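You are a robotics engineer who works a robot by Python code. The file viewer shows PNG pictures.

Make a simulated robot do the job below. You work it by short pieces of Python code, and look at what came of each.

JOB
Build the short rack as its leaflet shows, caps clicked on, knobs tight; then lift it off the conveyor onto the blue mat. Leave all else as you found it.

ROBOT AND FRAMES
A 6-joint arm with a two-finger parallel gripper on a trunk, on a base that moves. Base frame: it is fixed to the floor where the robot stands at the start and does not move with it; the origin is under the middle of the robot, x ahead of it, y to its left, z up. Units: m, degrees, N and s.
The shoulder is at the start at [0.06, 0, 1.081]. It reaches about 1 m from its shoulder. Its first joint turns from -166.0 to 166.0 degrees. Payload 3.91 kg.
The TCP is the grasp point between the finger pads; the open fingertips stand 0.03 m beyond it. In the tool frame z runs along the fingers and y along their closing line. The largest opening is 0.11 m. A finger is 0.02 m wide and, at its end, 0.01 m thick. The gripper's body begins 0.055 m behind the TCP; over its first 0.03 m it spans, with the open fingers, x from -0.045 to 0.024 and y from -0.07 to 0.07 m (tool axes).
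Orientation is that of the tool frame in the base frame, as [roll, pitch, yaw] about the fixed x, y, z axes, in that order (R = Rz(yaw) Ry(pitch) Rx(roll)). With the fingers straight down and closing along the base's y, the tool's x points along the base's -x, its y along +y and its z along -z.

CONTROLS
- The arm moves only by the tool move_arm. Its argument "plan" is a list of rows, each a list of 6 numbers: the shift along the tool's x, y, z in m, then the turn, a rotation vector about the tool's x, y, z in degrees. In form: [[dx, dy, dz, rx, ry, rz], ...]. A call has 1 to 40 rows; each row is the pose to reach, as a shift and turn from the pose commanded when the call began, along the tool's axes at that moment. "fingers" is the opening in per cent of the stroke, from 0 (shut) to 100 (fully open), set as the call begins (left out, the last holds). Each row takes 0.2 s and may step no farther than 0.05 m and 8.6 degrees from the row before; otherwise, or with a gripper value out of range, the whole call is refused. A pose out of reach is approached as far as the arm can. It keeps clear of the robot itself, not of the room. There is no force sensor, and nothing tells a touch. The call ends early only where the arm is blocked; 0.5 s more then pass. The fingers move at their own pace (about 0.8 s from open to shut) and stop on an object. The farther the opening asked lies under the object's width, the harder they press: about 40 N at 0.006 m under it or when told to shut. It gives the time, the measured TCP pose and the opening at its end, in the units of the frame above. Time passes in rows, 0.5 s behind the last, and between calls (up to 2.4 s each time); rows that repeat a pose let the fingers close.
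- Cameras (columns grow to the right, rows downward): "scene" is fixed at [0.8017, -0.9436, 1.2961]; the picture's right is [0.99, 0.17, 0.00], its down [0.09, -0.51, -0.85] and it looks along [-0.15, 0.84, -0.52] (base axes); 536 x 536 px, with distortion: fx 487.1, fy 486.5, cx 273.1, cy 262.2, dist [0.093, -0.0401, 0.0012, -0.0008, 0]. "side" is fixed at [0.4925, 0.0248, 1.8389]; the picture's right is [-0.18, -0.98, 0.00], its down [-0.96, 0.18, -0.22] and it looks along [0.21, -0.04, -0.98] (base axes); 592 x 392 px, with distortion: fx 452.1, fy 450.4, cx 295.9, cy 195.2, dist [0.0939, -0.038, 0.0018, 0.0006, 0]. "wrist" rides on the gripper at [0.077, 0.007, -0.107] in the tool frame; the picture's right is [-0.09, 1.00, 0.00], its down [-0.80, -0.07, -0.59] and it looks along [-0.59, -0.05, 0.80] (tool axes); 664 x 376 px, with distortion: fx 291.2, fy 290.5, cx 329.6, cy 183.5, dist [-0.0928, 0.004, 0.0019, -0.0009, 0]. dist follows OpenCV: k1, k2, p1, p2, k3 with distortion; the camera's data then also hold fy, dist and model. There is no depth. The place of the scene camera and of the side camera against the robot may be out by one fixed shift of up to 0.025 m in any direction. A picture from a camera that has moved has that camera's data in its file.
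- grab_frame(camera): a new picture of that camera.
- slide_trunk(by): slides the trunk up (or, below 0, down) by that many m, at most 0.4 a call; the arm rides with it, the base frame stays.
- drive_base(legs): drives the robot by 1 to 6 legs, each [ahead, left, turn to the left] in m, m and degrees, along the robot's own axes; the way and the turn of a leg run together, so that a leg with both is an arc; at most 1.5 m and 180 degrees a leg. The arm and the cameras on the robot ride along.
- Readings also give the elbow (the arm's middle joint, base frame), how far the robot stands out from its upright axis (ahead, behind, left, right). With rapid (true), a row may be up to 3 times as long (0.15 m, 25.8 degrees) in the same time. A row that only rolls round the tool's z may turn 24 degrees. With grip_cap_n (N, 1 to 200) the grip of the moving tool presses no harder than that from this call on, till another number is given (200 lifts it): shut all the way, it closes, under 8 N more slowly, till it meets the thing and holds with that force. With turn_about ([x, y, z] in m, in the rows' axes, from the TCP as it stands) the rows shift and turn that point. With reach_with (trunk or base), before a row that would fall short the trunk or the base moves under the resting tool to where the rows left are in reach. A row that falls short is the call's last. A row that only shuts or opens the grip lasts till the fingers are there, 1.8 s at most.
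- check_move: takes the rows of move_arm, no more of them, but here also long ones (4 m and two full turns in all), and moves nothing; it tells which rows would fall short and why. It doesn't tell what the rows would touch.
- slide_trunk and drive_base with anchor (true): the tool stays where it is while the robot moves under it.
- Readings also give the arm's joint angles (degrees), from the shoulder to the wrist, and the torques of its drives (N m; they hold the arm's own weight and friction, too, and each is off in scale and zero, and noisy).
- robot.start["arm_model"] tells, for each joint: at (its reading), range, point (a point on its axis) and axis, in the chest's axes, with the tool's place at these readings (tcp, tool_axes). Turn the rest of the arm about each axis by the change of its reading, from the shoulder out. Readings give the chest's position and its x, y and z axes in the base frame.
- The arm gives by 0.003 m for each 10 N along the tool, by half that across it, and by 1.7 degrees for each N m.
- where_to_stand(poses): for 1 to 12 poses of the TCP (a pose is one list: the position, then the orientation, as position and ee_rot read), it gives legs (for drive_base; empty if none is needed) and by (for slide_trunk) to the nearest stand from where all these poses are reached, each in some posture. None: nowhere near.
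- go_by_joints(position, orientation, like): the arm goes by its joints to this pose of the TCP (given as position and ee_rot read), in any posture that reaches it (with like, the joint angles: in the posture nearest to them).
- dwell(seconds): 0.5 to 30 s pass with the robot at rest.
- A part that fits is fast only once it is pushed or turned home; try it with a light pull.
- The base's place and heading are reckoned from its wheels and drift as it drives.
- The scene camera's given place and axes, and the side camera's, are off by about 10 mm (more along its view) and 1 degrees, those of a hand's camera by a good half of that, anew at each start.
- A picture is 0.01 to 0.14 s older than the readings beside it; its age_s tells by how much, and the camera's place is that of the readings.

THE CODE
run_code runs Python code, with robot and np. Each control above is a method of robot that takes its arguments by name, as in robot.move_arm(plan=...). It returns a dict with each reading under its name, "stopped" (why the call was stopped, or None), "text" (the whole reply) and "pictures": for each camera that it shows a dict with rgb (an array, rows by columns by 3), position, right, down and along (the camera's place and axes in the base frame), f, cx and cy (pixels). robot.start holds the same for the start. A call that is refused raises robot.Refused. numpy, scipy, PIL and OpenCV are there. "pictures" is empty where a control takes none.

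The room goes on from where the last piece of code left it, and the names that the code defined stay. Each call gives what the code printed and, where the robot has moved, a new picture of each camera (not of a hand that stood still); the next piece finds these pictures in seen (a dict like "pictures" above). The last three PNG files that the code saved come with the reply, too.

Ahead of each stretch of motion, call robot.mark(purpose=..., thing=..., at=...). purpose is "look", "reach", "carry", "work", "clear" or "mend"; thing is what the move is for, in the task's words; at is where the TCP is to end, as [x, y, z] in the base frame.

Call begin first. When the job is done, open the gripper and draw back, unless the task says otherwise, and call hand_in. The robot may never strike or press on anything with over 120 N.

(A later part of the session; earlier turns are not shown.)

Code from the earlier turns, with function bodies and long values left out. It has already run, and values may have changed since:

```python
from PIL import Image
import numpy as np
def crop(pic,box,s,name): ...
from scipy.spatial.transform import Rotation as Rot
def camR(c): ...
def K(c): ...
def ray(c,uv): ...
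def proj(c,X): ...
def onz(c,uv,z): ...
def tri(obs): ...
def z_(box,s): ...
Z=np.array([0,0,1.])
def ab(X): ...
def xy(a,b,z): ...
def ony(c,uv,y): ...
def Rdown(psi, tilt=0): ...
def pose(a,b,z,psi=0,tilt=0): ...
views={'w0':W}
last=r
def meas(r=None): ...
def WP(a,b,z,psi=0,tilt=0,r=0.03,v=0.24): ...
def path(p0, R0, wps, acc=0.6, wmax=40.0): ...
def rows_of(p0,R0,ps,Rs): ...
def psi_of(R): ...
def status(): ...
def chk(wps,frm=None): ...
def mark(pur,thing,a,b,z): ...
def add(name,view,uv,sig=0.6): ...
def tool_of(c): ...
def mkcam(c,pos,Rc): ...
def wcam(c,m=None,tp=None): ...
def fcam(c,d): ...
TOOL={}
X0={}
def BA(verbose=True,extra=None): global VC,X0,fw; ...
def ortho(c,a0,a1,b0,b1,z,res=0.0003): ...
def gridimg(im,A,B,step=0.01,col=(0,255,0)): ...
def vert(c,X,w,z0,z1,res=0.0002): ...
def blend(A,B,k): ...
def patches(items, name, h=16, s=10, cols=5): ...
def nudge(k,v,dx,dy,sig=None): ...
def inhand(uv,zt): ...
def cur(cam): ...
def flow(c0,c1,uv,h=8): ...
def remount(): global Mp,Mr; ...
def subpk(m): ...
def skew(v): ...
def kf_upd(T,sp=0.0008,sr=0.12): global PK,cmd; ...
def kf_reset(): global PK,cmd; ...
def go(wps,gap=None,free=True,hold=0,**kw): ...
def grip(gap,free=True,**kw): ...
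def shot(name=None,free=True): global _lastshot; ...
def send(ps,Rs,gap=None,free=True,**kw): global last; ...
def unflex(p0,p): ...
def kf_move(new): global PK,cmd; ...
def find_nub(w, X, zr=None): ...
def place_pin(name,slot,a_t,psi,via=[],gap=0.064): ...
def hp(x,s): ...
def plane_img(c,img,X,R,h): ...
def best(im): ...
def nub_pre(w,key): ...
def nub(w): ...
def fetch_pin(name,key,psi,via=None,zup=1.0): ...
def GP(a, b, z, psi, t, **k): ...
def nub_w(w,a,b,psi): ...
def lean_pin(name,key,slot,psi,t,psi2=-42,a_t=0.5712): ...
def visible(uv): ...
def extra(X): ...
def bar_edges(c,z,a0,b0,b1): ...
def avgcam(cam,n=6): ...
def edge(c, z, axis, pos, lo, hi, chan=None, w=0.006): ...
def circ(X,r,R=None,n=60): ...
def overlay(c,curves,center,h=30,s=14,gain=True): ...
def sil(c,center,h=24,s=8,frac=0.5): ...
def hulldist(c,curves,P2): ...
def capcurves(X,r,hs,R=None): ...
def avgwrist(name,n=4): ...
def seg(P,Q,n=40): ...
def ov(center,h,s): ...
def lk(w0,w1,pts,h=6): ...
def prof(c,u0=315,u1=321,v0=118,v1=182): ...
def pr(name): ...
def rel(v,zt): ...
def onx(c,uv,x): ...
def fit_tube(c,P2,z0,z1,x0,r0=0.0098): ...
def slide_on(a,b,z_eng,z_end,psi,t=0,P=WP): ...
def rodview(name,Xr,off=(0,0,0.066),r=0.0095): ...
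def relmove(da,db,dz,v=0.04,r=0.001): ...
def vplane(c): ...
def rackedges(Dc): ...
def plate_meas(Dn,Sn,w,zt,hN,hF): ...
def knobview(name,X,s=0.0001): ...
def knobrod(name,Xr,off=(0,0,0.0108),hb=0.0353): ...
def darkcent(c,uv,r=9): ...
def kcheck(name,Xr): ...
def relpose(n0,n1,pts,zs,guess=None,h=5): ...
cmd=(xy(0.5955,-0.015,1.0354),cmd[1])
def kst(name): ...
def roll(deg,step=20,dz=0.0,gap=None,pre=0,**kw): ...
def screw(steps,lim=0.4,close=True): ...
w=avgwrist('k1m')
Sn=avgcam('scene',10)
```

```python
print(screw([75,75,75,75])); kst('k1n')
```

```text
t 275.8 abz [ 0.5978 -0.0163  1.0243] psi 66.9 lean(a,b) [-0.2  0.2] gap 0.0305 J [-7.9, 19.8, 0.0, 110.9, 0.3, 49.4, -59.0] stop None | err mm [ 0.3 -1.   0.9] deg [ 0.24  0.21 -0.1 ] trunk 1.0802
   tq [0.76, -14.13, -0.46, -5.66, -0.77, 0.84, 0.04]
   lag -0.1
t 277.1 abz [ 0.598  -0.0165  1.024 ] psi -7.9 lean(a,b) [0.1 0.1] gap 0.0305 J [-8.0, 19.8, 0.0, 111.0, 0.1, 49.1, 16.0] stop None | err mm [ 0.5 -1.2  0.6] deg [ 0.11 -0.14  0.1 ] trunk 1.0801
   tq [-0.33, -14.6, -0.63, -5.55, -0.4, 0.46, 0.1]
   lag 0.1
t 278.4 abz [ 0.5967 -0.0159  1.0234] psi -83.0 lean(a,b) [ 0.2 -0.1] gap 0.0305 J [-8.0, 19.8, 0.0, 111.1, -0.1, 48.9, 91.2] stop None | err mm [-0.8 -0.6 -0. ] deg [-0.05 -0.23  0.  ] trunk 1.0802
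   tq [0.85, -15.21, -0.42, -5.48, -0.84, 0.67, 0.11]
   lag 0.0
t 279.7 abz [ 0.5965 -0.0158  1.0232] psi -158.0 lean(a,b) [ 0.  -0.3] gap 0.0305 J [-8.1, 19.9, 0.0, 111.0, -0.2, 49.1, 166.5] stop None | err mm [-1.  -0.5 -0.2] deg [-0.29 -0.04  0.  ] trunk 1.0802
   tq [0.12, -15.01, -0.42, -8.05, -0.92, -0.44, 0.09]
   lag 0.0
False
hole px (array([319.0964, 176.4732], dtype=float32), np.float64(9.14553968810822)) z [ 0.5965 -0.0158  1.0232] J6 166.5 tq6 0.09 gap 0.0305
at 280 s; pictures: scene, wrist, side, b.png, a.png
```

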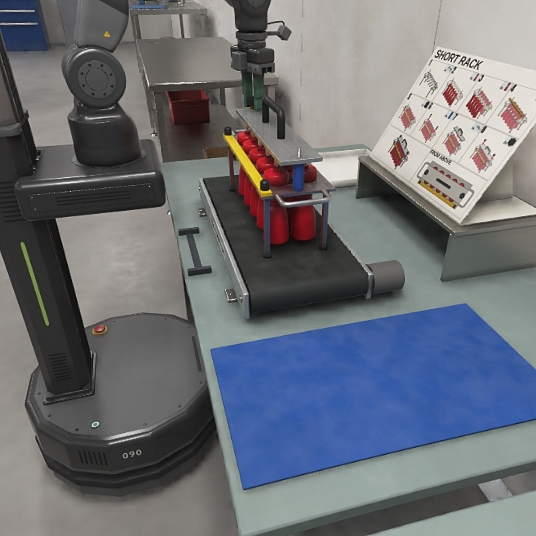

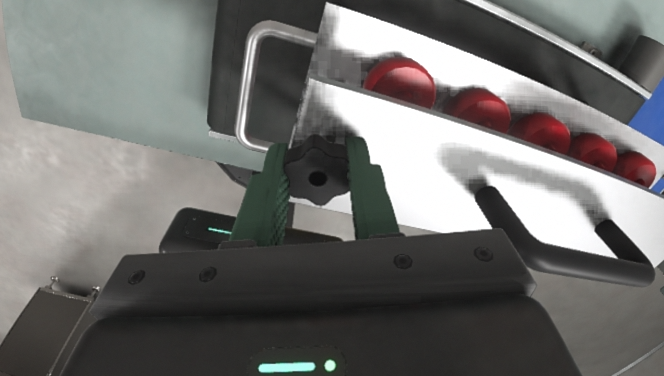

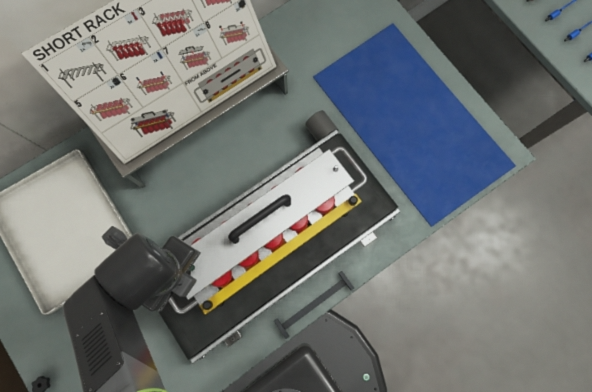

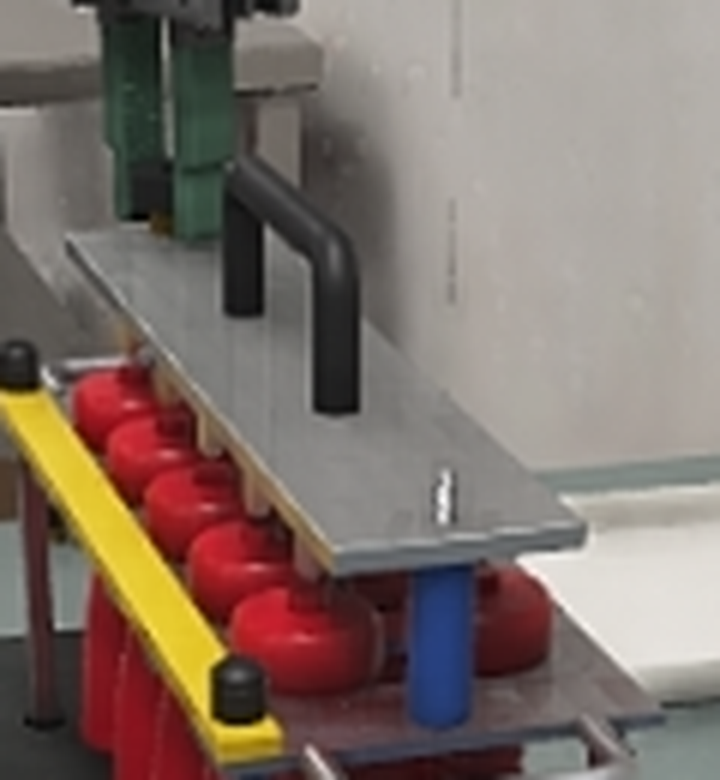

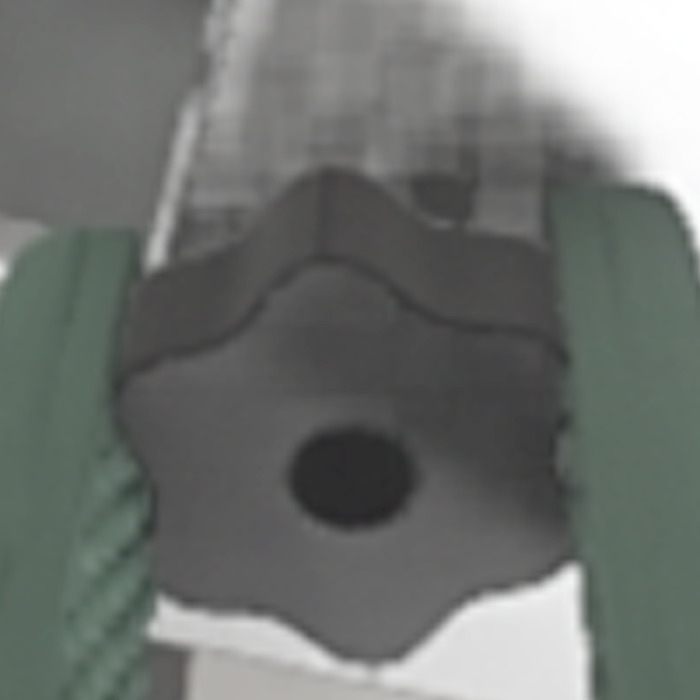

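```python
def rewind(name,prev,Xk,deg=-300):
    roll(deg,step=23.5,gap=0.045,pre=1)
    w=avgwrist(name); print('hole px',darkcent(w,(317,177),12))
    if prev: print(darkcent(views[prev],(317,178),12), lk(views[prev],views[name],[(235,55),(229,108),(148,209),(100,138),(180,62),(490,12)]))
    Sn=avgcam('scene',10); Image.fromarray(np.hstack([overlay(w,[],np.array([317.,160.]),50,7),overlay(Sn,[np.vstack([circ(xy(*Xk,0.9885),0.007),circ(xy(*Xk,1.0125),0.017)])],proj(Sn,xy(*Xk,1.0047))[0],25,14)])).save('a.png')
rewind('k1o','k1m',(0.5975,-0.0153))
```

```text
t 283.3 abz [ 0.596  -0.0162  1.0256] psi 142.0 lean(a,b) [-0.  -0.2] gap 0.0456 J [-8.1, 19.8, 0.0, 111.0, -0.3, 49.2, -133.6] stop None | err mm [-1.5 -0.9  2.2] deg [-0.19  0.02  0.  ] trunk 1.0802
   tq [-0.1, -13.31, -0.45, -5.83, -0.73, -0.01, 0.16]
hole px (array([316.5198, 177.2371], dtype=float32), np.float64(8.216540477767596))
(array([317.1806, 178.4162], dtype=float32), np.float64(8.280755552046491)) [[ 0.    0.76]
 [ 0.07  0.57]
 [ 0.19  0.67]
 [ 0.66  0.45]
 [ 0.17  0.99]
 [-2.86  0.52]]
at 283 s; pictures: scene, wrist, side, a.png
```

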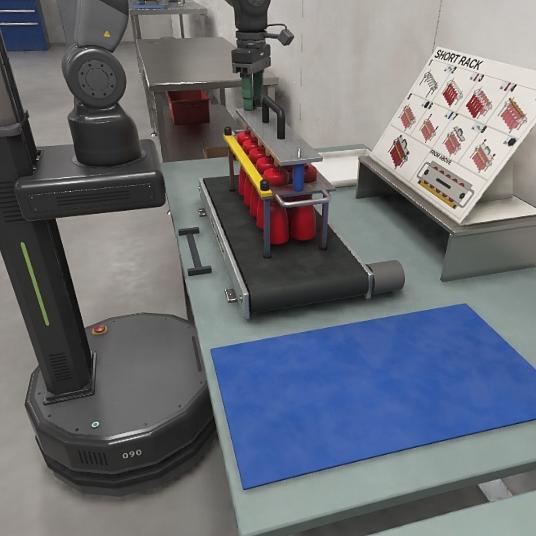

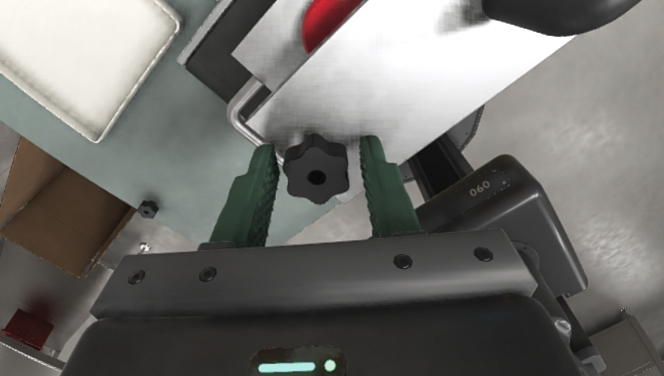

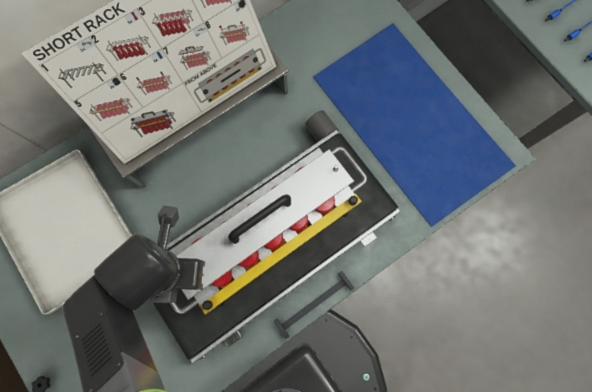

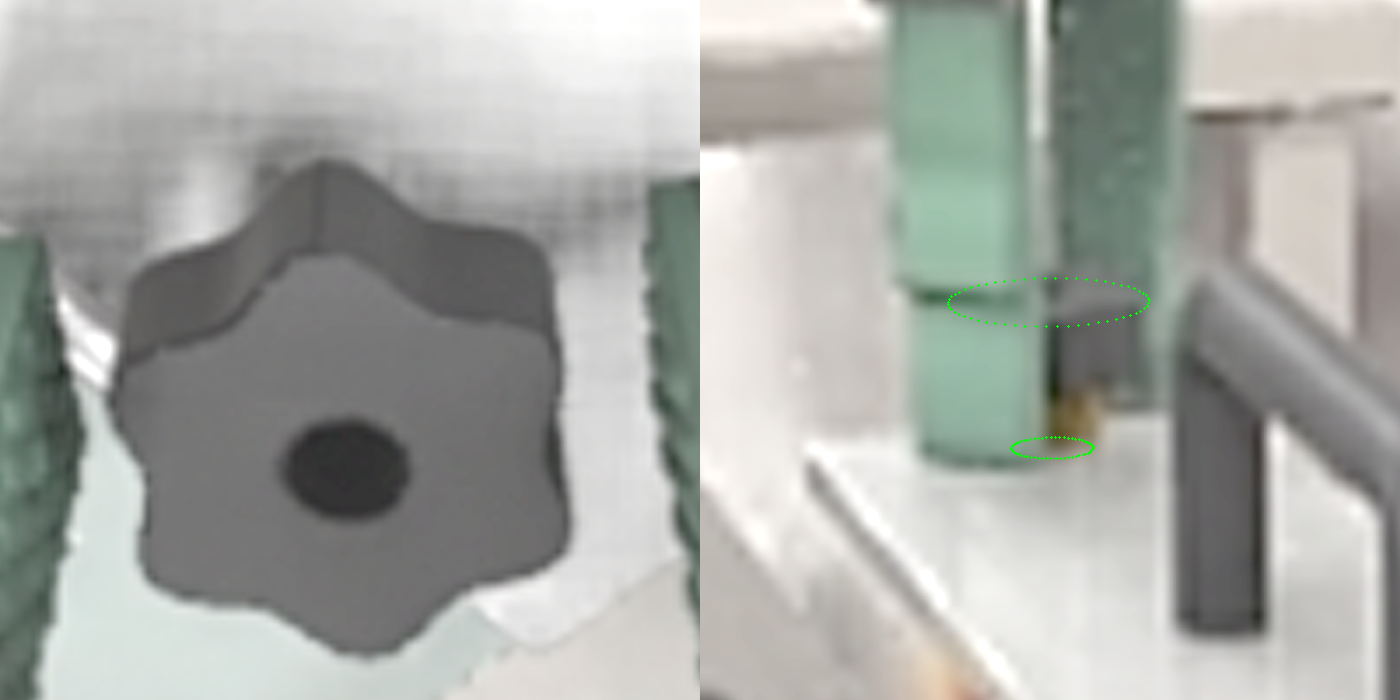

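```python
print(screw([50,50,50,50,50,50])); kst('k1p')
```

```text
t 285.7 abz [ 0.5973 -0.0159  1.0234] psi 91.8 lean(a,b) [-0.2 -0.1] gap 0.0305 J [-8.0, 19.8, 0.0, 111.0, -0.1, 49.3, -83.6] stop None | err mm [-0.2 -0.6 -0. ] deg [-0.08  0.17 -0.2 ] trunk 1.0801
   tq [-0.19, -16.19, -0.61, -4.91, -0.74, 1.1, 0.13]
   lag -0.2
t 286.9 abz [ 0.5972 -0.0158  1.0233] psi 42.1 lean(a,b) [-0.1  0.1] gap 0.0305 J [-8.0, 19.9, 0.0, 111.0, 0.0, 49.2, -33.9] stop None | err mm [-0.3 -0.5 -0.1] deg [0.1  0.04 0.1 ] trunk 1.0802
   tq [-0.76, -16.42, -0.69, -7.11, -0.52, 0.46, 0.11]
   lag 0.1
t 288.0 abz [ 0.5971 -0.0158  1.0231] psi -7.9 lean(a,b) [-0.2  0. ] gap 0.0305 J [-8.0, 19.8, 0.0, 111.0, 0.2, 49.1, 15.9] stop None | err mm [-0.4 -0.5 -0.3] deg [0.06 0.18 0.1 ] trunk 1.0796
   tq [-0.38, -15.54, -0.43, -5.75, -0.36, 0.79, 0.06]
   lag 0.1
t 289.1 abz [ 0.5971 -0.0158  1.0229] psi -57.9 lean(a,b) [0.2 0.2] gap 0.0305 J [-7.9, 19.8, 0.0, 111.1, 0.2, 48.9, 65.9] stop None | err mm [-0.4 -0.5 -0.5] deg [ 0.27 -0.22  0.1 ] trunk 1.0796
   tq [0.29, -15.91, -0.09, -5.85, -0.75, 0.96, 0.12]
   lag 0.1
t 290.6 abz [ 0.5964 -0.016   1.0226] psi -107.9 lean(a,b) [ 0.2 -0.1] gap 0.0303 J [-8.1, 19.8, 0.0, 111.2, 0.0, 48.8, 116.1] stop None | err mm [-1.1 -0.7 -0.8] deg [-0.03 -0.21  0.1 ] trunk 1.0795
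   tq [-0.39, -17.87, -0.72, -7.72, -0.91, 0.18, 0.17]
   lag 0.1
t 291.8 abz [ 0.5964 -0.016   1.0224] psi -157.9 lean(a,b) [ 0.3 -0.1] gap 0.0303 J [-8.2, 19.9, 0.0, 111.2, -0.2, 48.8, 166.3] stop None | err mm [-1.1 -0.7 -1. ] deg [-0.08 -0.28  0.1 ] trunk 1.0796
   tq [-0.22, -17.53, -0.65, -8.32, -0.89, 0.27, 0.1]
   lag 0.1
False
hole px (array([317.7487, 178.0287], dtype=float32), np.float64(8.412445551931114)) z [ 0.5964 -0.016   1.0224] J6 166.3 tq6 0.1 gap 0.0303
at 292 s; pictures: scene, wrist, side, b.png, a.png
```

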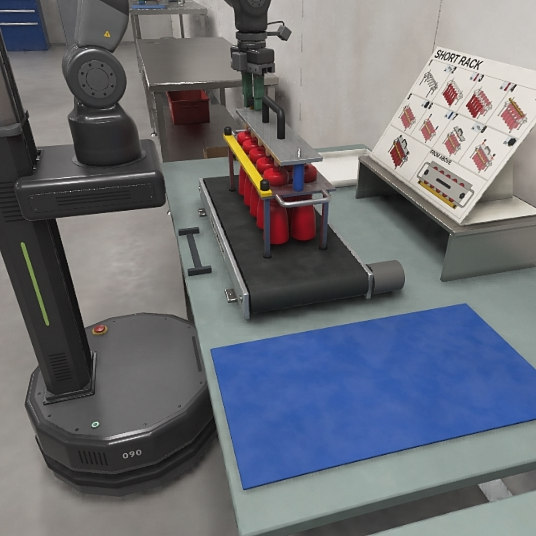

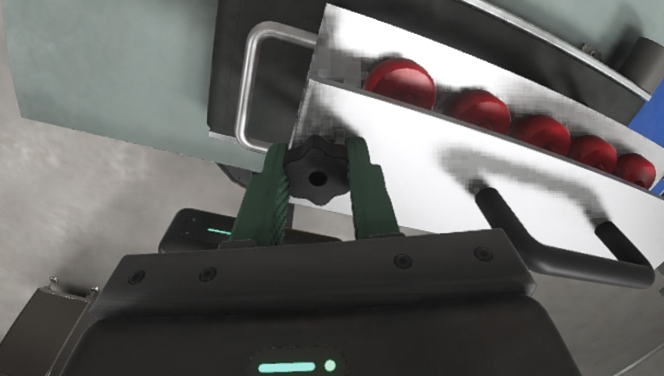

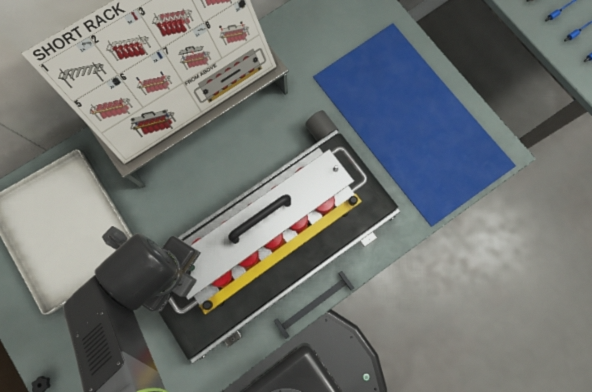

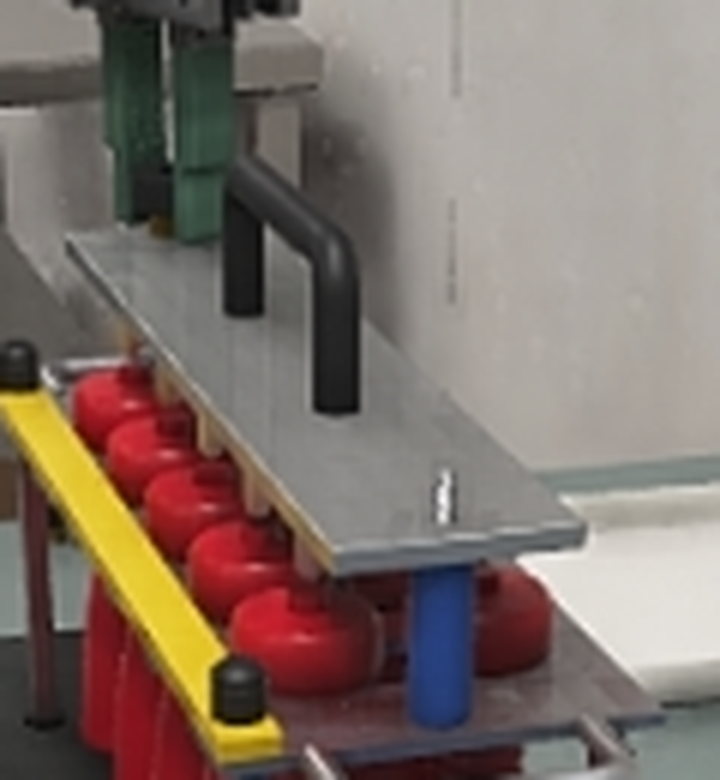

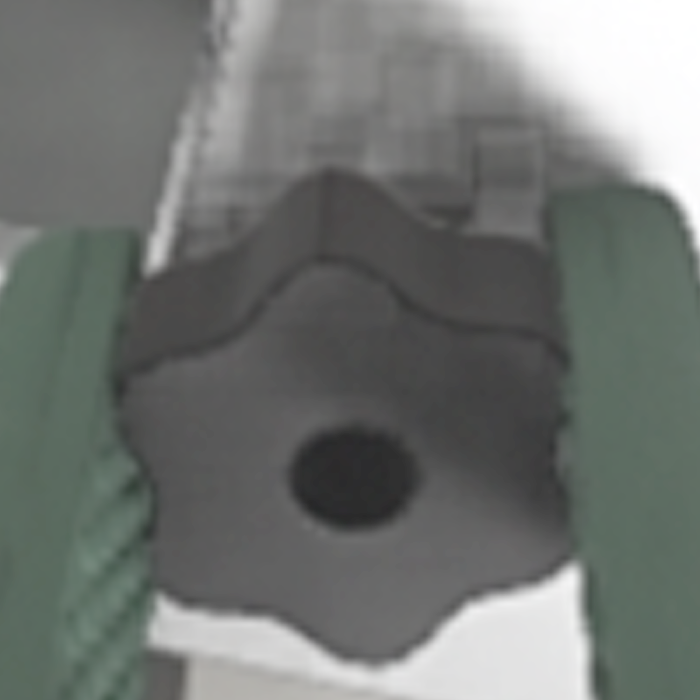

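```python
rewind('k1q','k1o',(0.5975,-0.0153))
go([relmove(-0.0004,-0.0003,-0.0012,0.02)],free=False,gap=0.022)
print(screw([50,50,50,50,50,50])); kst('k1r')
```

```text
t 296.2 abz [ 0.5975 -0.0164  1.0232] psi 142.1 lean(a,b) [-0.2 -0.2] gap 0.0458 J [-8.1, 19.9, 0.0, 110.8, -0.1, 49.6, -133.8] stop None | err mm [-0.  -1.1 -0.2] deg [-0.21  0.16  0.1 ] trunk 1.0802
   tq [0.18, -14.23, -0.69, -6.2, -0.63, -0.02, 0.19]
hole px (array([317.7595, 176.6592], dtype=float32), np.float64(8.160356788035886))
(array([316.5229, 177.2403], dtype=float32), np.float64(8.213513347105314)) [[ 0.62  0.11]
 [ 0.54  0.16]
 [-0.12 -0.54]
 [-0.53 -0.27]
 [ 0.08 -0.56]
 [ 0.89  0.97]]
t 296.9 abz [ 0.5971 -0.0152  1.0245] psi 142.1 lean(a,b) [ 0.3 -0.2] gap 0.0305 J [-8.1, 19.7, 0.0, 111.2, -0.2, 48.8, -133.7] stop None | err mm [0.  0.4 2.3] deg [-0.22 -0.34  0.1 ] trunk 1.0802
   tq [0.78, -13.8, -0.95, -4.89, -1.06, 0.44, 0.18]
t 298.3 abz [ 0.5973 -0.0151  1.0244] psi 92.2 lean(a,b) [ 0.  -0.3] gap 0.0304 J [-8.2, 19.8, 0.0, 111.1, -0.4, 49.1, -83.5] stop None | err mm [0.2 0.5 2.2] deg [-0.27 -0.03  0.2 ] trunk 1.0802
   tq [0.36, -12.99, -0.46, -4.96, -0.71, 0.62, 0.1]
   lag 0.2
t 299.4 abz [ 0.5975 -0.0152  1.0242] psi 42.0 lean(a,b) [-0.2 -0.2] gap 0.0304 J [-8.1, 20.0, 0.0, 110.9, -0.2, 49.4, -33.6] stop None | err mm [0.4 0.4 2. ] deg [-0.17  0.2   0.  ] trunk 1.0802
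   tq [0.66, -13.36, -0.89, -5.01, -0.71, 0.59, 0.05]
   lag 0.0
t 300.6 abz [ 0.5975 -0.0154  1.024 ] psi -7.4 lean(a,b) [-0.2  0. ] gap 0.0304 J [-7.9, 19.9, 0.0, 110.9, 0.2, 49.3, 15.6] stop None | err mm [0.4 0.2 1.8] deg [0.06 0.18 0.6 ] trunk 1.0802
   tq [0.97, -13.67, -0.56, -4.85, -0.6, 0.39, 0.18]
   lag 0.6
t 301.8 abz [ 0.5975 -0.0151  1.0223] psi -57.8 lean(a,b) [0.  0.1] gap 0.0304 J [-7.8, 19.9, 0.0, 110.9, 0.3, 49.1, 65.6] stop None | err mm [0.4 0.5 0.1] deg [ 0.17 -0.05  0.2 ] trunk 1.0802
   tq [0.44, -13.7, -0.55, -4.7, -0.73, 0.73, 0.15]
   lag 0.2
t 302.9 abz [ 0.5974 -0.0151  1.0222] psi -106.8 lean(a,b) [0.2 0. ] gap 0.0304 J [-7.9, 19.8, 0.0, 111.1, 0.1, 48.9, 114.9] stop None | err mm [ 0.3  0.5 -0. ] deg [ 0.06 -0.24  1.2 ] trunk 1.0802
   tq [0.7, -13.42, -0.79, -4.78, -0.09, 0.73, 0.55]
   lag 1.2
True
hole px (array([317.1522, 176.3745], dtype=float32), np.float64(8.444310990077328)) z [ 0.5974 -0.0151  1.0222] J6 114.9 tq6 0.55 gap 0.0304
at 303 s; pictures: scene, wrist, side, b.png, a.png
```

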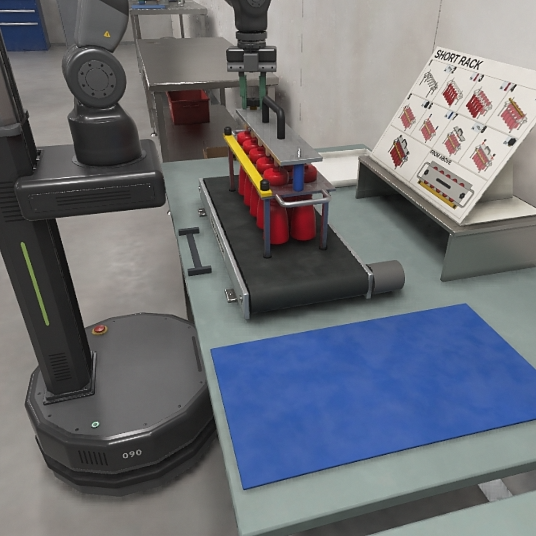

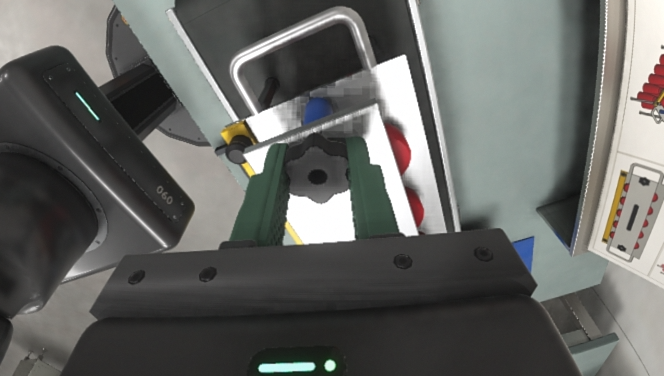

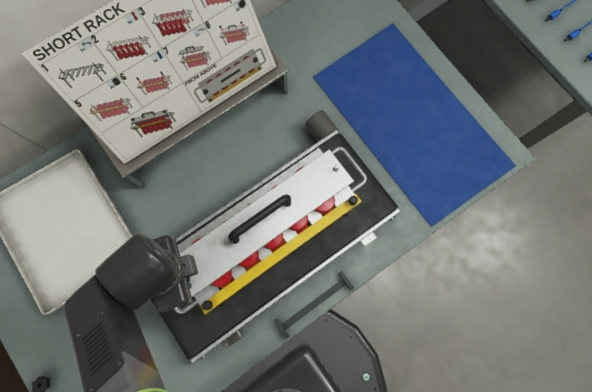

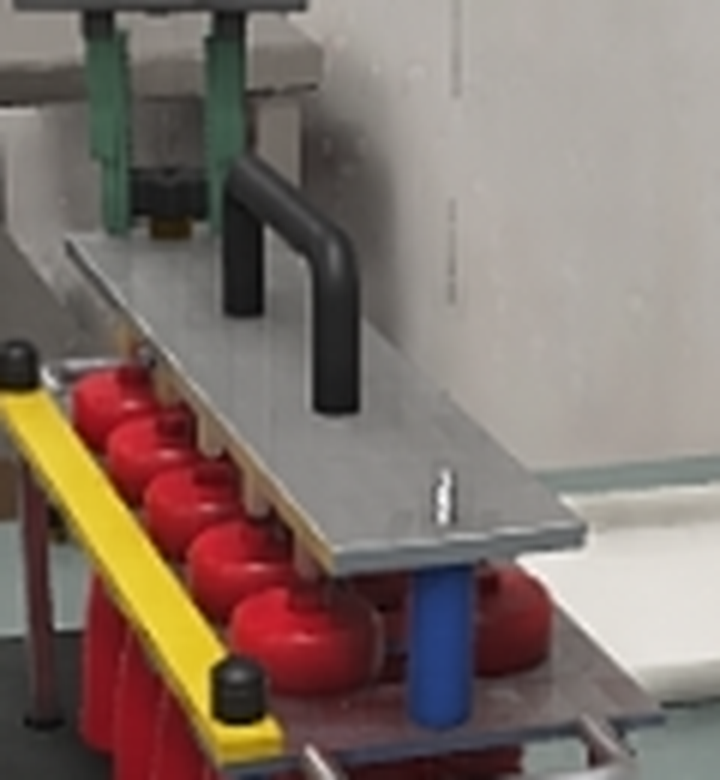

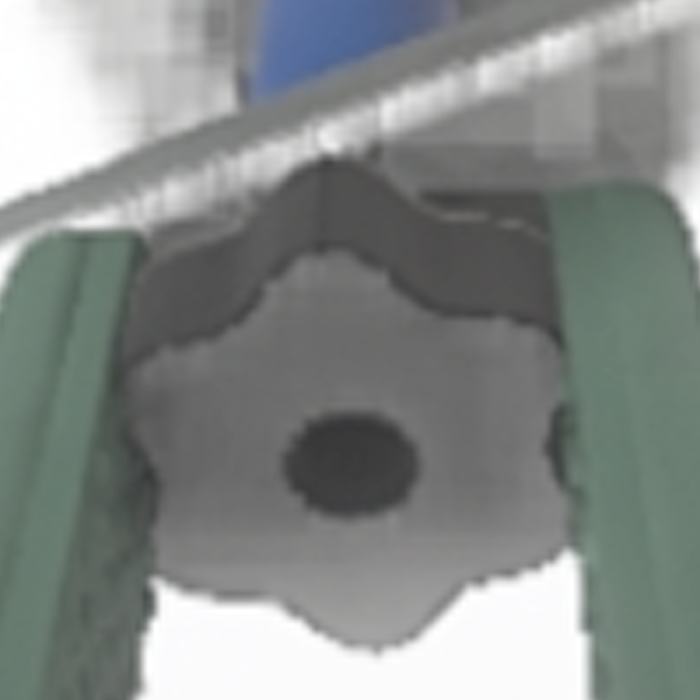

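```python
roll(12); print('lag',(meas()[1].inv()*cmd[1]).as_rotvec(degrees=True)[2]); kst('k1s')
print(lk(views['k1r'],views['k1s'],[(314,146),(321,202),(314,133)],h=4))
```

```text
t 303.4 abz [ 0.5973 -0.0152  1.0222] psi -118.3 lean(a,b) [0.1 0. ] gap 0.0302 J [-7.9, 19.8, 0.0, 111.1, 0.0, 48.9, 126.4] stop None | err mm [ 0.2  0.4 -0. ] deg [ 0.07 -0.16  1.7 ] trunk 1.0802
   tq [0.93, -13.09, -0.61, -4.39, -0.39, 0.63, 0.91]
lag 1.703600841669449
hole px (array([317.0415, 176.2631], dtype=float32), np.float64(8.57348912337314)) z [ 0.5973 -0.0152  1.0222] J6 126.4 tq6 0.91 gap 0.0302
[[-1.34  0.18]
 [-0.22  0.06]
 [12.98 -9.87]]
at 303 s; pictures: scene, wrist, side, b.png, a.png
```

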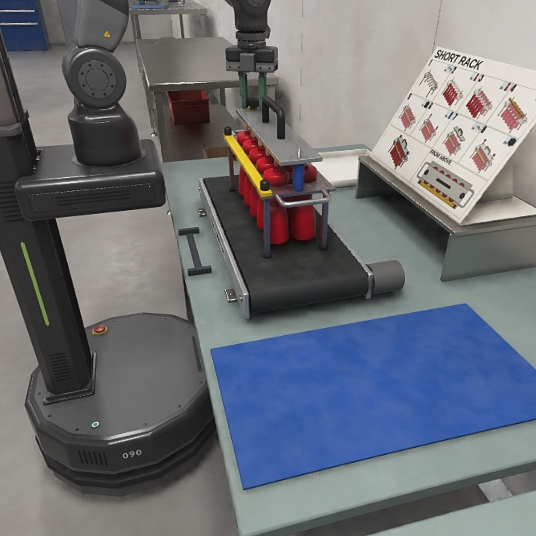

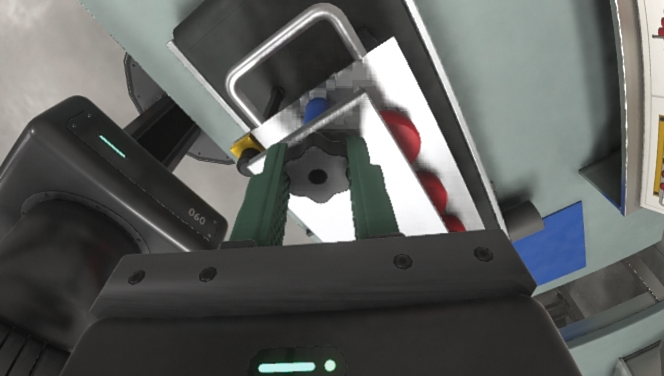

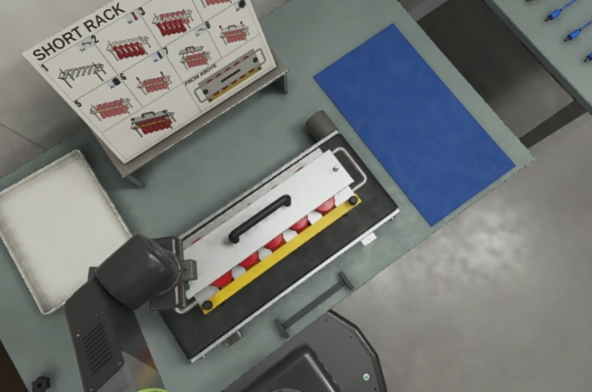

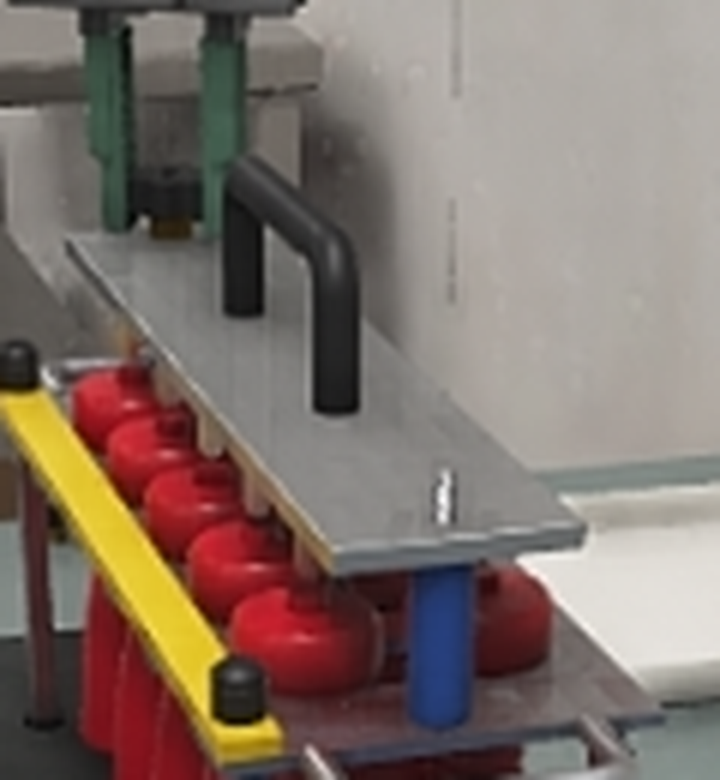

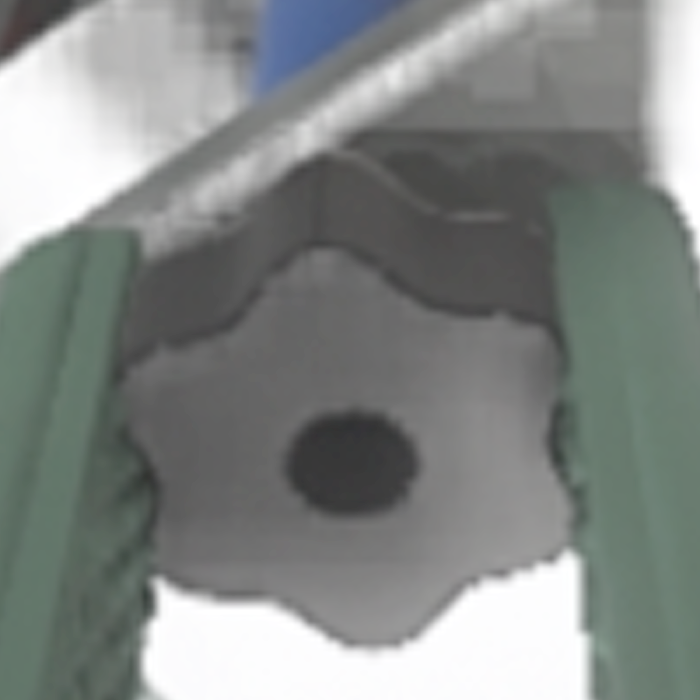

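```python
Dref=avgcam('side',8); Sref=avgcam('scene',8)
roll(12); print('lag',(meas()[1].inv()*cmd[1]).as_rotvec(degrees=True)[2]); kst('k1t')
Sn=avgcam('scene',8); Dn=avgcam('side',8)
print(lk(Sref,Sn,[(264,186),(280,164),(322,159),(268,257),(324,248)],h=5)); print(lk(Dref,Dn,[(353,200),(335,169),(289,199),(365,180)],h=5))
```

```text
t 304.1 abz [ 0.5973 -0.0151  1.0222] psi -129.5 lean(a,b) [-0.  0.] gap 0.0306 J [-8.1, 19.9, 0.0, 111.1, -0.1, 48.9, 137.9] stop None | err mm [ 0.2  0.5 -0. ] deg [ 0.03 -0.02  2.5 ] trunk 1.0802
   tq [0.66, -13.26, -0.59, -5.45, 0.75, 0.68, 0.95]
lag 2.503715440343527
hole px (array([317.0537, 176.5063], dtype=float32), np.float64(8.485733001051788)) z [ 0.5973 -0.0151  1.0222] J6 137.9 tq6 0.95 gap 0.0306
[[-0.04 -0.01]
 [-0.07  0.02]
 [-0.12  0.02]
 [-0.02 -0.01]
 [-0.02  0.01]]
[[ 0.01  0.01]
 [ 0.03  0.02]
 [ 0.    0.  ]
 [ 0.   -0.  ]]
at 304 s; pictures: scene, wrist, side, b.png, a.png
```

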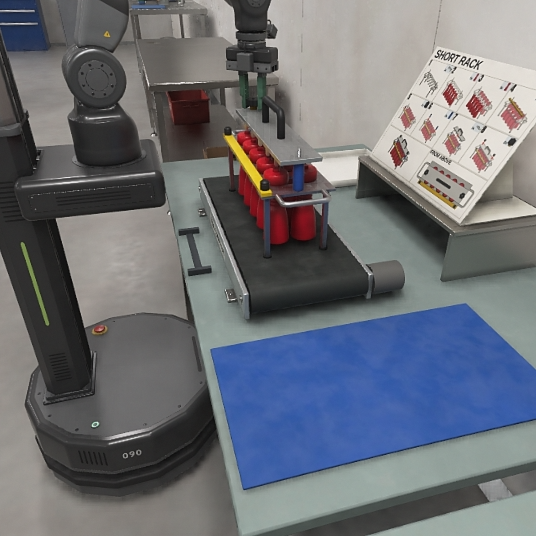

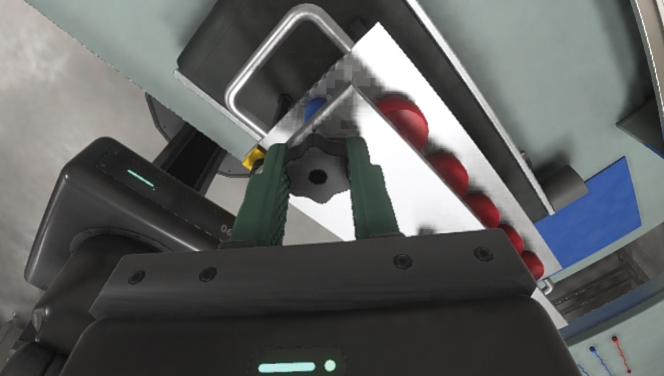

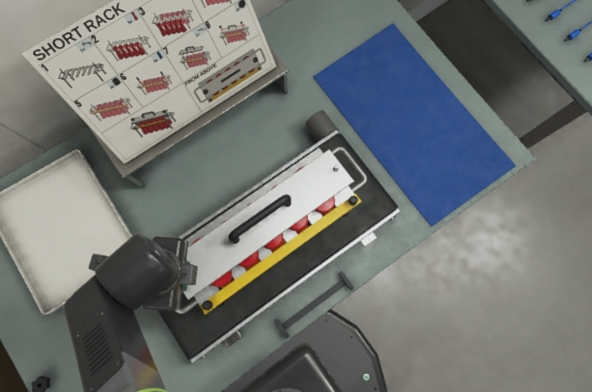

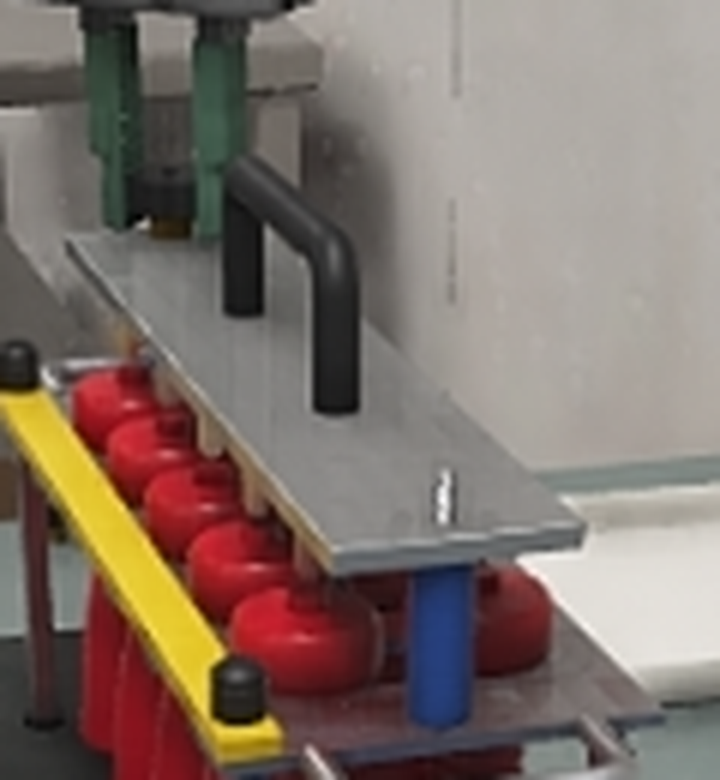

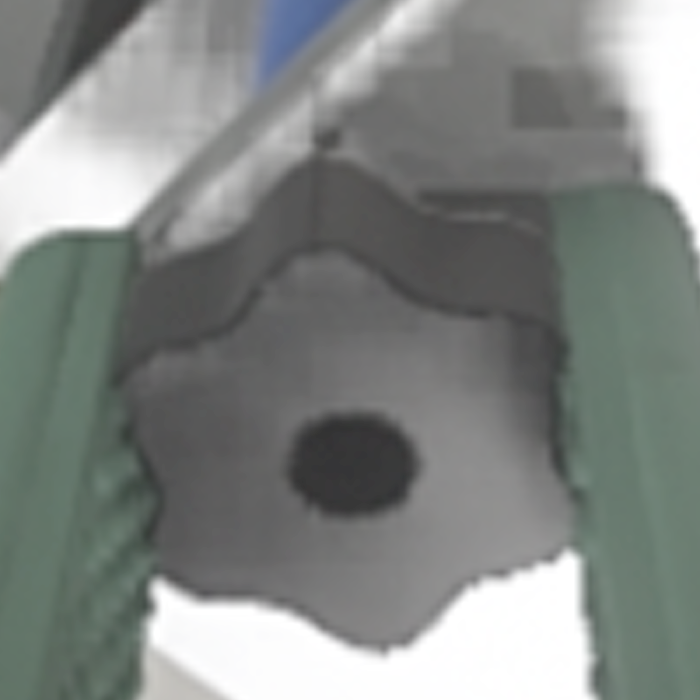

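```python
roll(12); print('lag',(meas()[1].inv()*cmd[1]).as_rotvec(degrees=True)[2]); kst('k1u')
Sn=avgcam('scene',8); Dn=avgcam('side',8)
print(lk(Sref,Sn,[(264,186),(280,164),(322,159),(268,257),(324,248)],h=5)); print(lk(Dref,Dn,[(353,200),(335,169),(289,199),(365,180)],h=5))
```

```text
t 304.9 abz [ 0.5962 -0.0168  1.0225] psi -142.4 lean(a,b) [-0.1  0.1] gap 0.0326 J [-8.0, 19.9, 0.0, 111.1, -0.1, 49.0, 150.7] stop None | err mm [-0.9 -1.2  0.3] deg [0.11 0.04 1.6 ] trunk 1.0802
   tq [0.29, -12.97, -0.6, -5.09, 0.27, 0.5, 0.78]
lag 1.6037459499350837
hole px (array([317.1482, 175.1949], dtype=float32), np.float64(8.408010245273923)) z [ 0.5962 -0.0168  1.0225] J6 150.7 tq6 0.78 gap 0.0326
[[-0.03 -0.01]
 [ 0.03 -0.  ]
 [-0.12  0.05]
 [-0.   -0.01]
 [-0.01  0.  ]]
[[0.02 0.01]
 [0.05 0.03]
 [0.01 0.06]
 [0.   0.  ]]
at 305 s; pictures: scene, wrist, side, b.png, a.png
```

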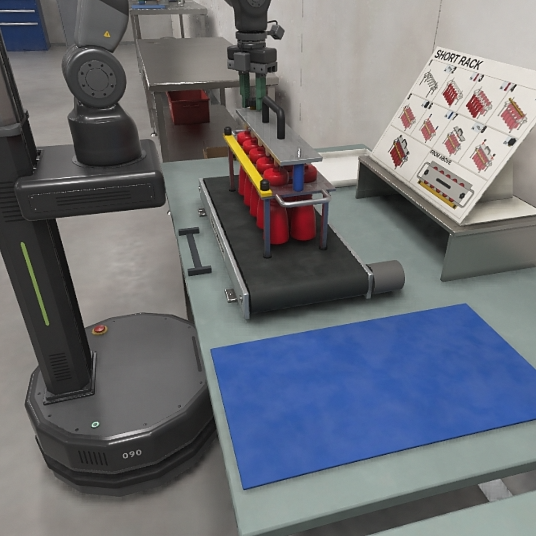

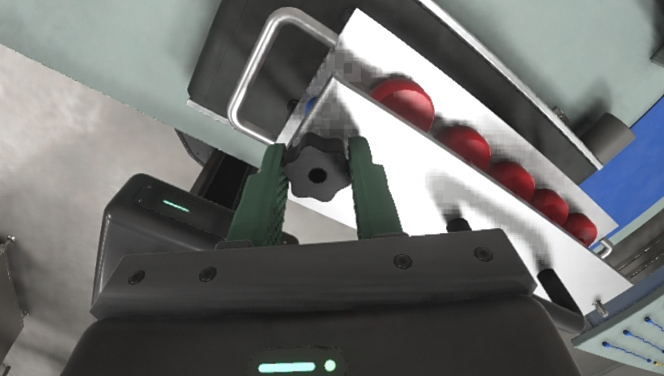

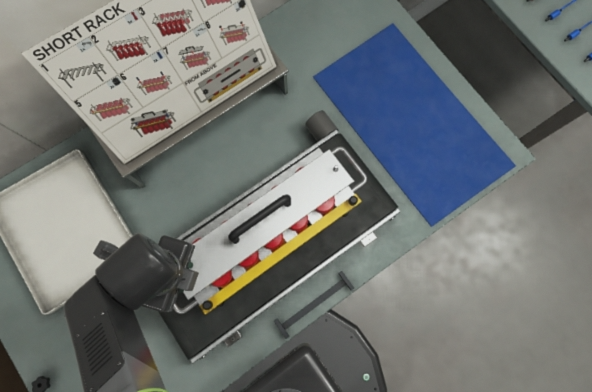

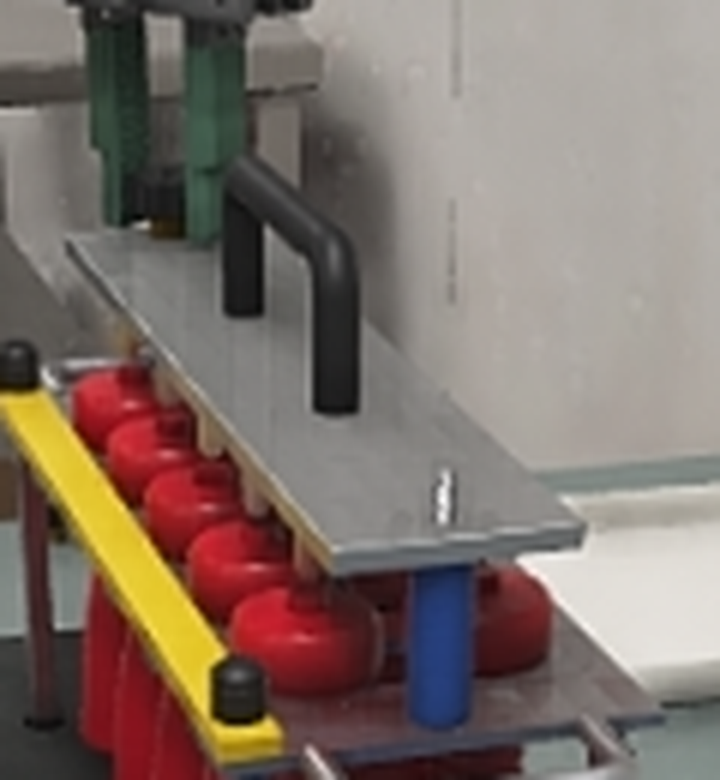

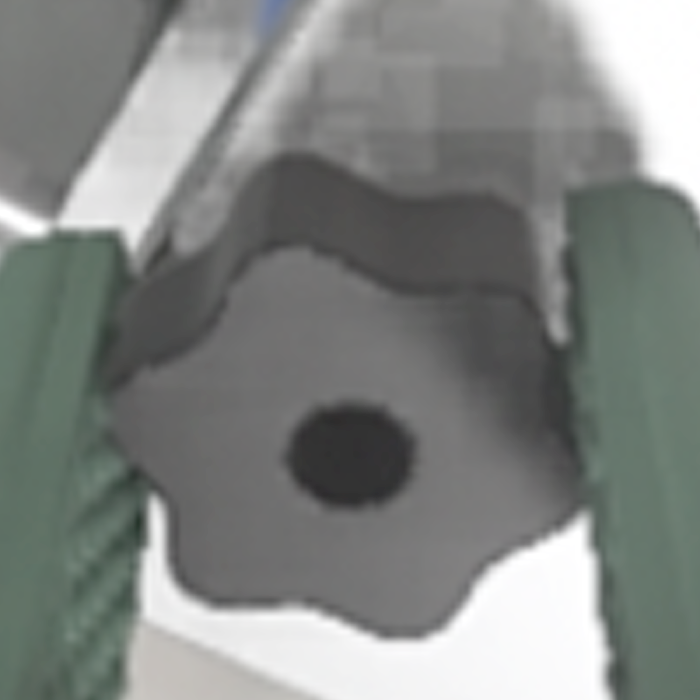

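```python
obs=[]
for nm in ('w24','k1a','k1g'):
    c=wcam(views[nm],tp=TOOL[nm]); uv=proj(c,xy(0.6262,0.4042,0.7426))[0]; u=darkcent(c,uv,8); print(nm,uv,u); obs.append((c,u[0]))
X,e=tri(obs); print(ab(X),e); X0['k2']=X
a2,b2,_=ab(X)
mark('clear','first star knob',0.5975,-0.012,1.06)
grip(0.047,free=False)
mark('reach','second star knob',a2,b2,0.753)
go([WP(0.5975,-0.0153,1.066,-144,r=0.018,v=0.14),WP(0.622,0.33,1.02,-50,r=0.12),WP(a2,b2,0.86,-25,r=0.04),WP(a2,b2,0.787,-25,v=0.15)])
knobview('k2a',X0['k2'])
```

```text
w24 [445.4959 201.4666] (array([445.6017, 201.3986], dtype=float32), np.float64(5.119651325085187))
k1a [105.6572 205.8223] (array([104.765 , 207.0471], dtype=float32), np.float64(5.0551276492480826))
k1g [ 72.8809 232.9206] (array([ 71.4354, 234.898 ], dtype=float32), np.float64(5.296325020233044))
[0.6258 0.4043 0.7436] [array([0.7, 0.6]), array([0.3, 0.1]), array([ 0.7, -0.4])]
t 305.5 abz [ 0.5966 -0.0166  1.0221] psi -143.9 lean(a,b) [-0.2 -0. ] gap 0.0467 J [-8.0, 20.0, 0.0, 111.1, -0.1, 49.1, 152.2] stop None | err mm [-0.5 -1.  -0.1] deg [-0.01  0.2   0.1 ] trunk 1.0802
   tq [0.58, -14.0, -0.63, -6.28, -0.57, 0.04, 0.21]
t 310.6 abz [0.625  0.4015 0.7885] psi -25.2 lean(a,b) [-0.1 -0.3] gap 0.0467 J [-53.7, 64.5, 0.0, 78.6, 0.0, 37.1, 79.1] stop None | err mm [-0.8 -2.9  1.5] deg [-0.27  0.13 -0.2 ] trunk 1.0811
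   tq [0.05, -31.36, -0.77, -4.44, -0.52, 0.11, 0.12]
[0.6249 0.4017 0.7877] -25.13599399091635
at 311 s; pictures: scene, wrist, side, a.png
```

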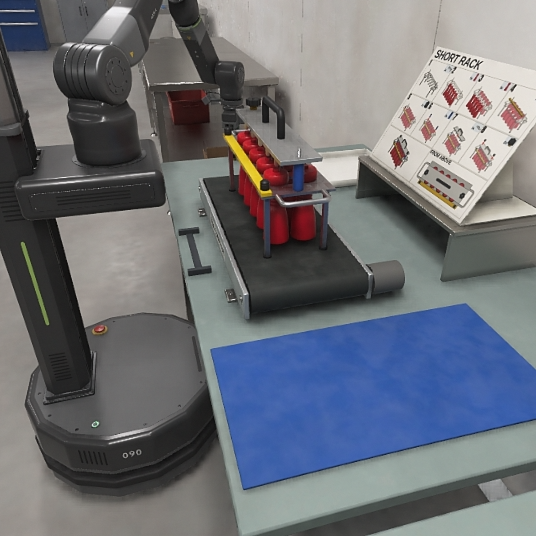

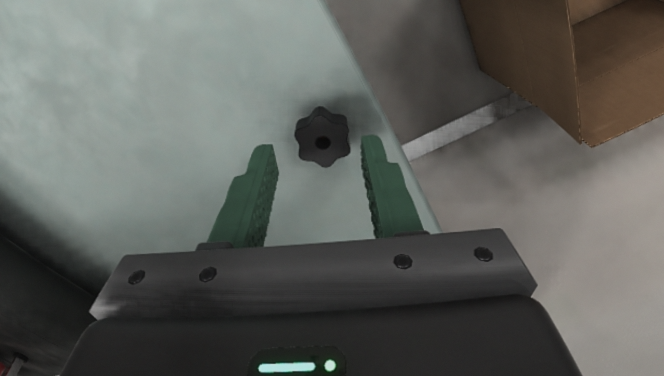

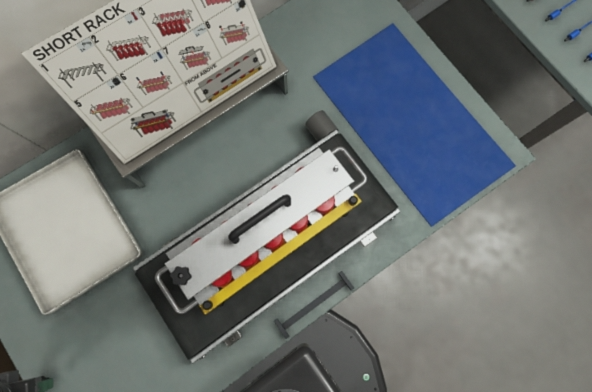

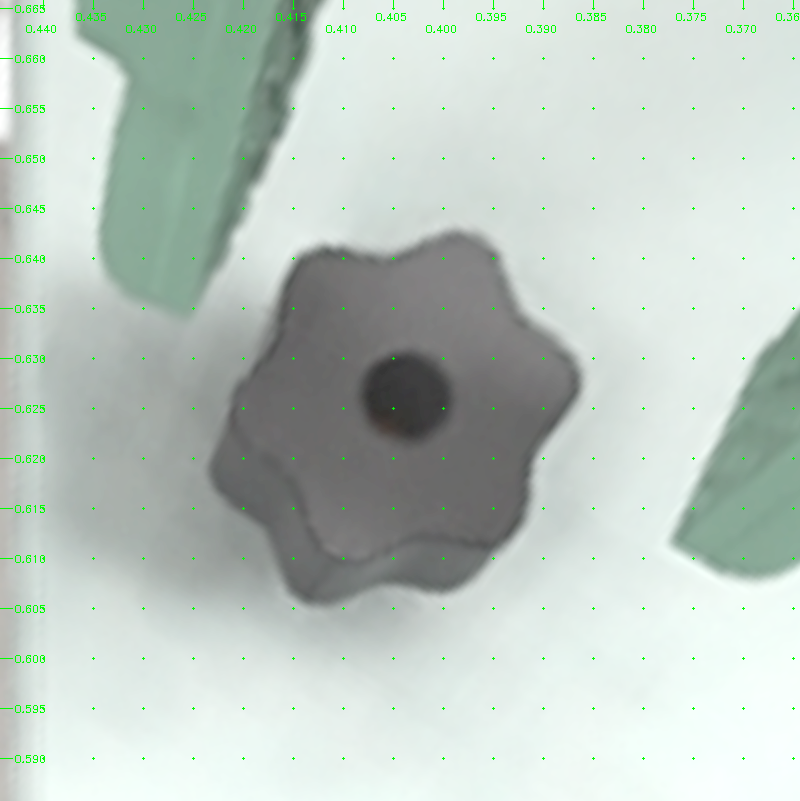

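```python
go([WP(0.6266,0.4035,0.770,-25,r=0.008,v=0.07),WP(0.6266,0.4035,0.7535,-25,v=0.06)])
w=avgwrist('k2p'); u=darkcent(w,(317,176),12); print(u)
if abs(u[0][0]-317)<5 and abs(u[0][1]-176)<2.5:
    grip(0.022,free=False); w=avgwrist('k2g'); print(darkcent(w,(317,176),12))
crop(w,(230,90,410,250),5,'a.png')
```

```text
t 311.7 abz [0.626  0.4028 0.7543] psi -24.7 lean(a,b) [-0.   0.1] gap 0.0467 J [-53.7, 68.4, 0.0, 77.1, 0.4, 34.3, 78.2] stop None | err mm [-0.6 -0.7  0.8] deg [0.13 0.05 0.3 ] trunk 1.0811
   tq [0.34, -31.54, -0.72, -3.69, -0.46, -0.03, 0.11]
(array([317.7933, 173.5753], dtype=float32), np.float64(7.9828963373195085))
t 312.4 abz [0.6263 0.4026 0.7544] psi -24.7 lean(a,b) [0.2 0. ] gap 0.0301 J [-53.8, 68.4, 0.0, 77.4, -0.4, 33.9, 79.0] stop None | err mm [ 0.  -0.6  0.6] deg [-0.04 -0.24  0.2 ] trunk 1.0811
   tq [0.39, -30.87, -0.59, -4.34, -0.48, 0.17, 0.12]
(array([317.1172, 173.0264], dtype=float32), np.float64(7.879741250429843))
at 312 s; pictures: scene, wrist, side, a.png
```

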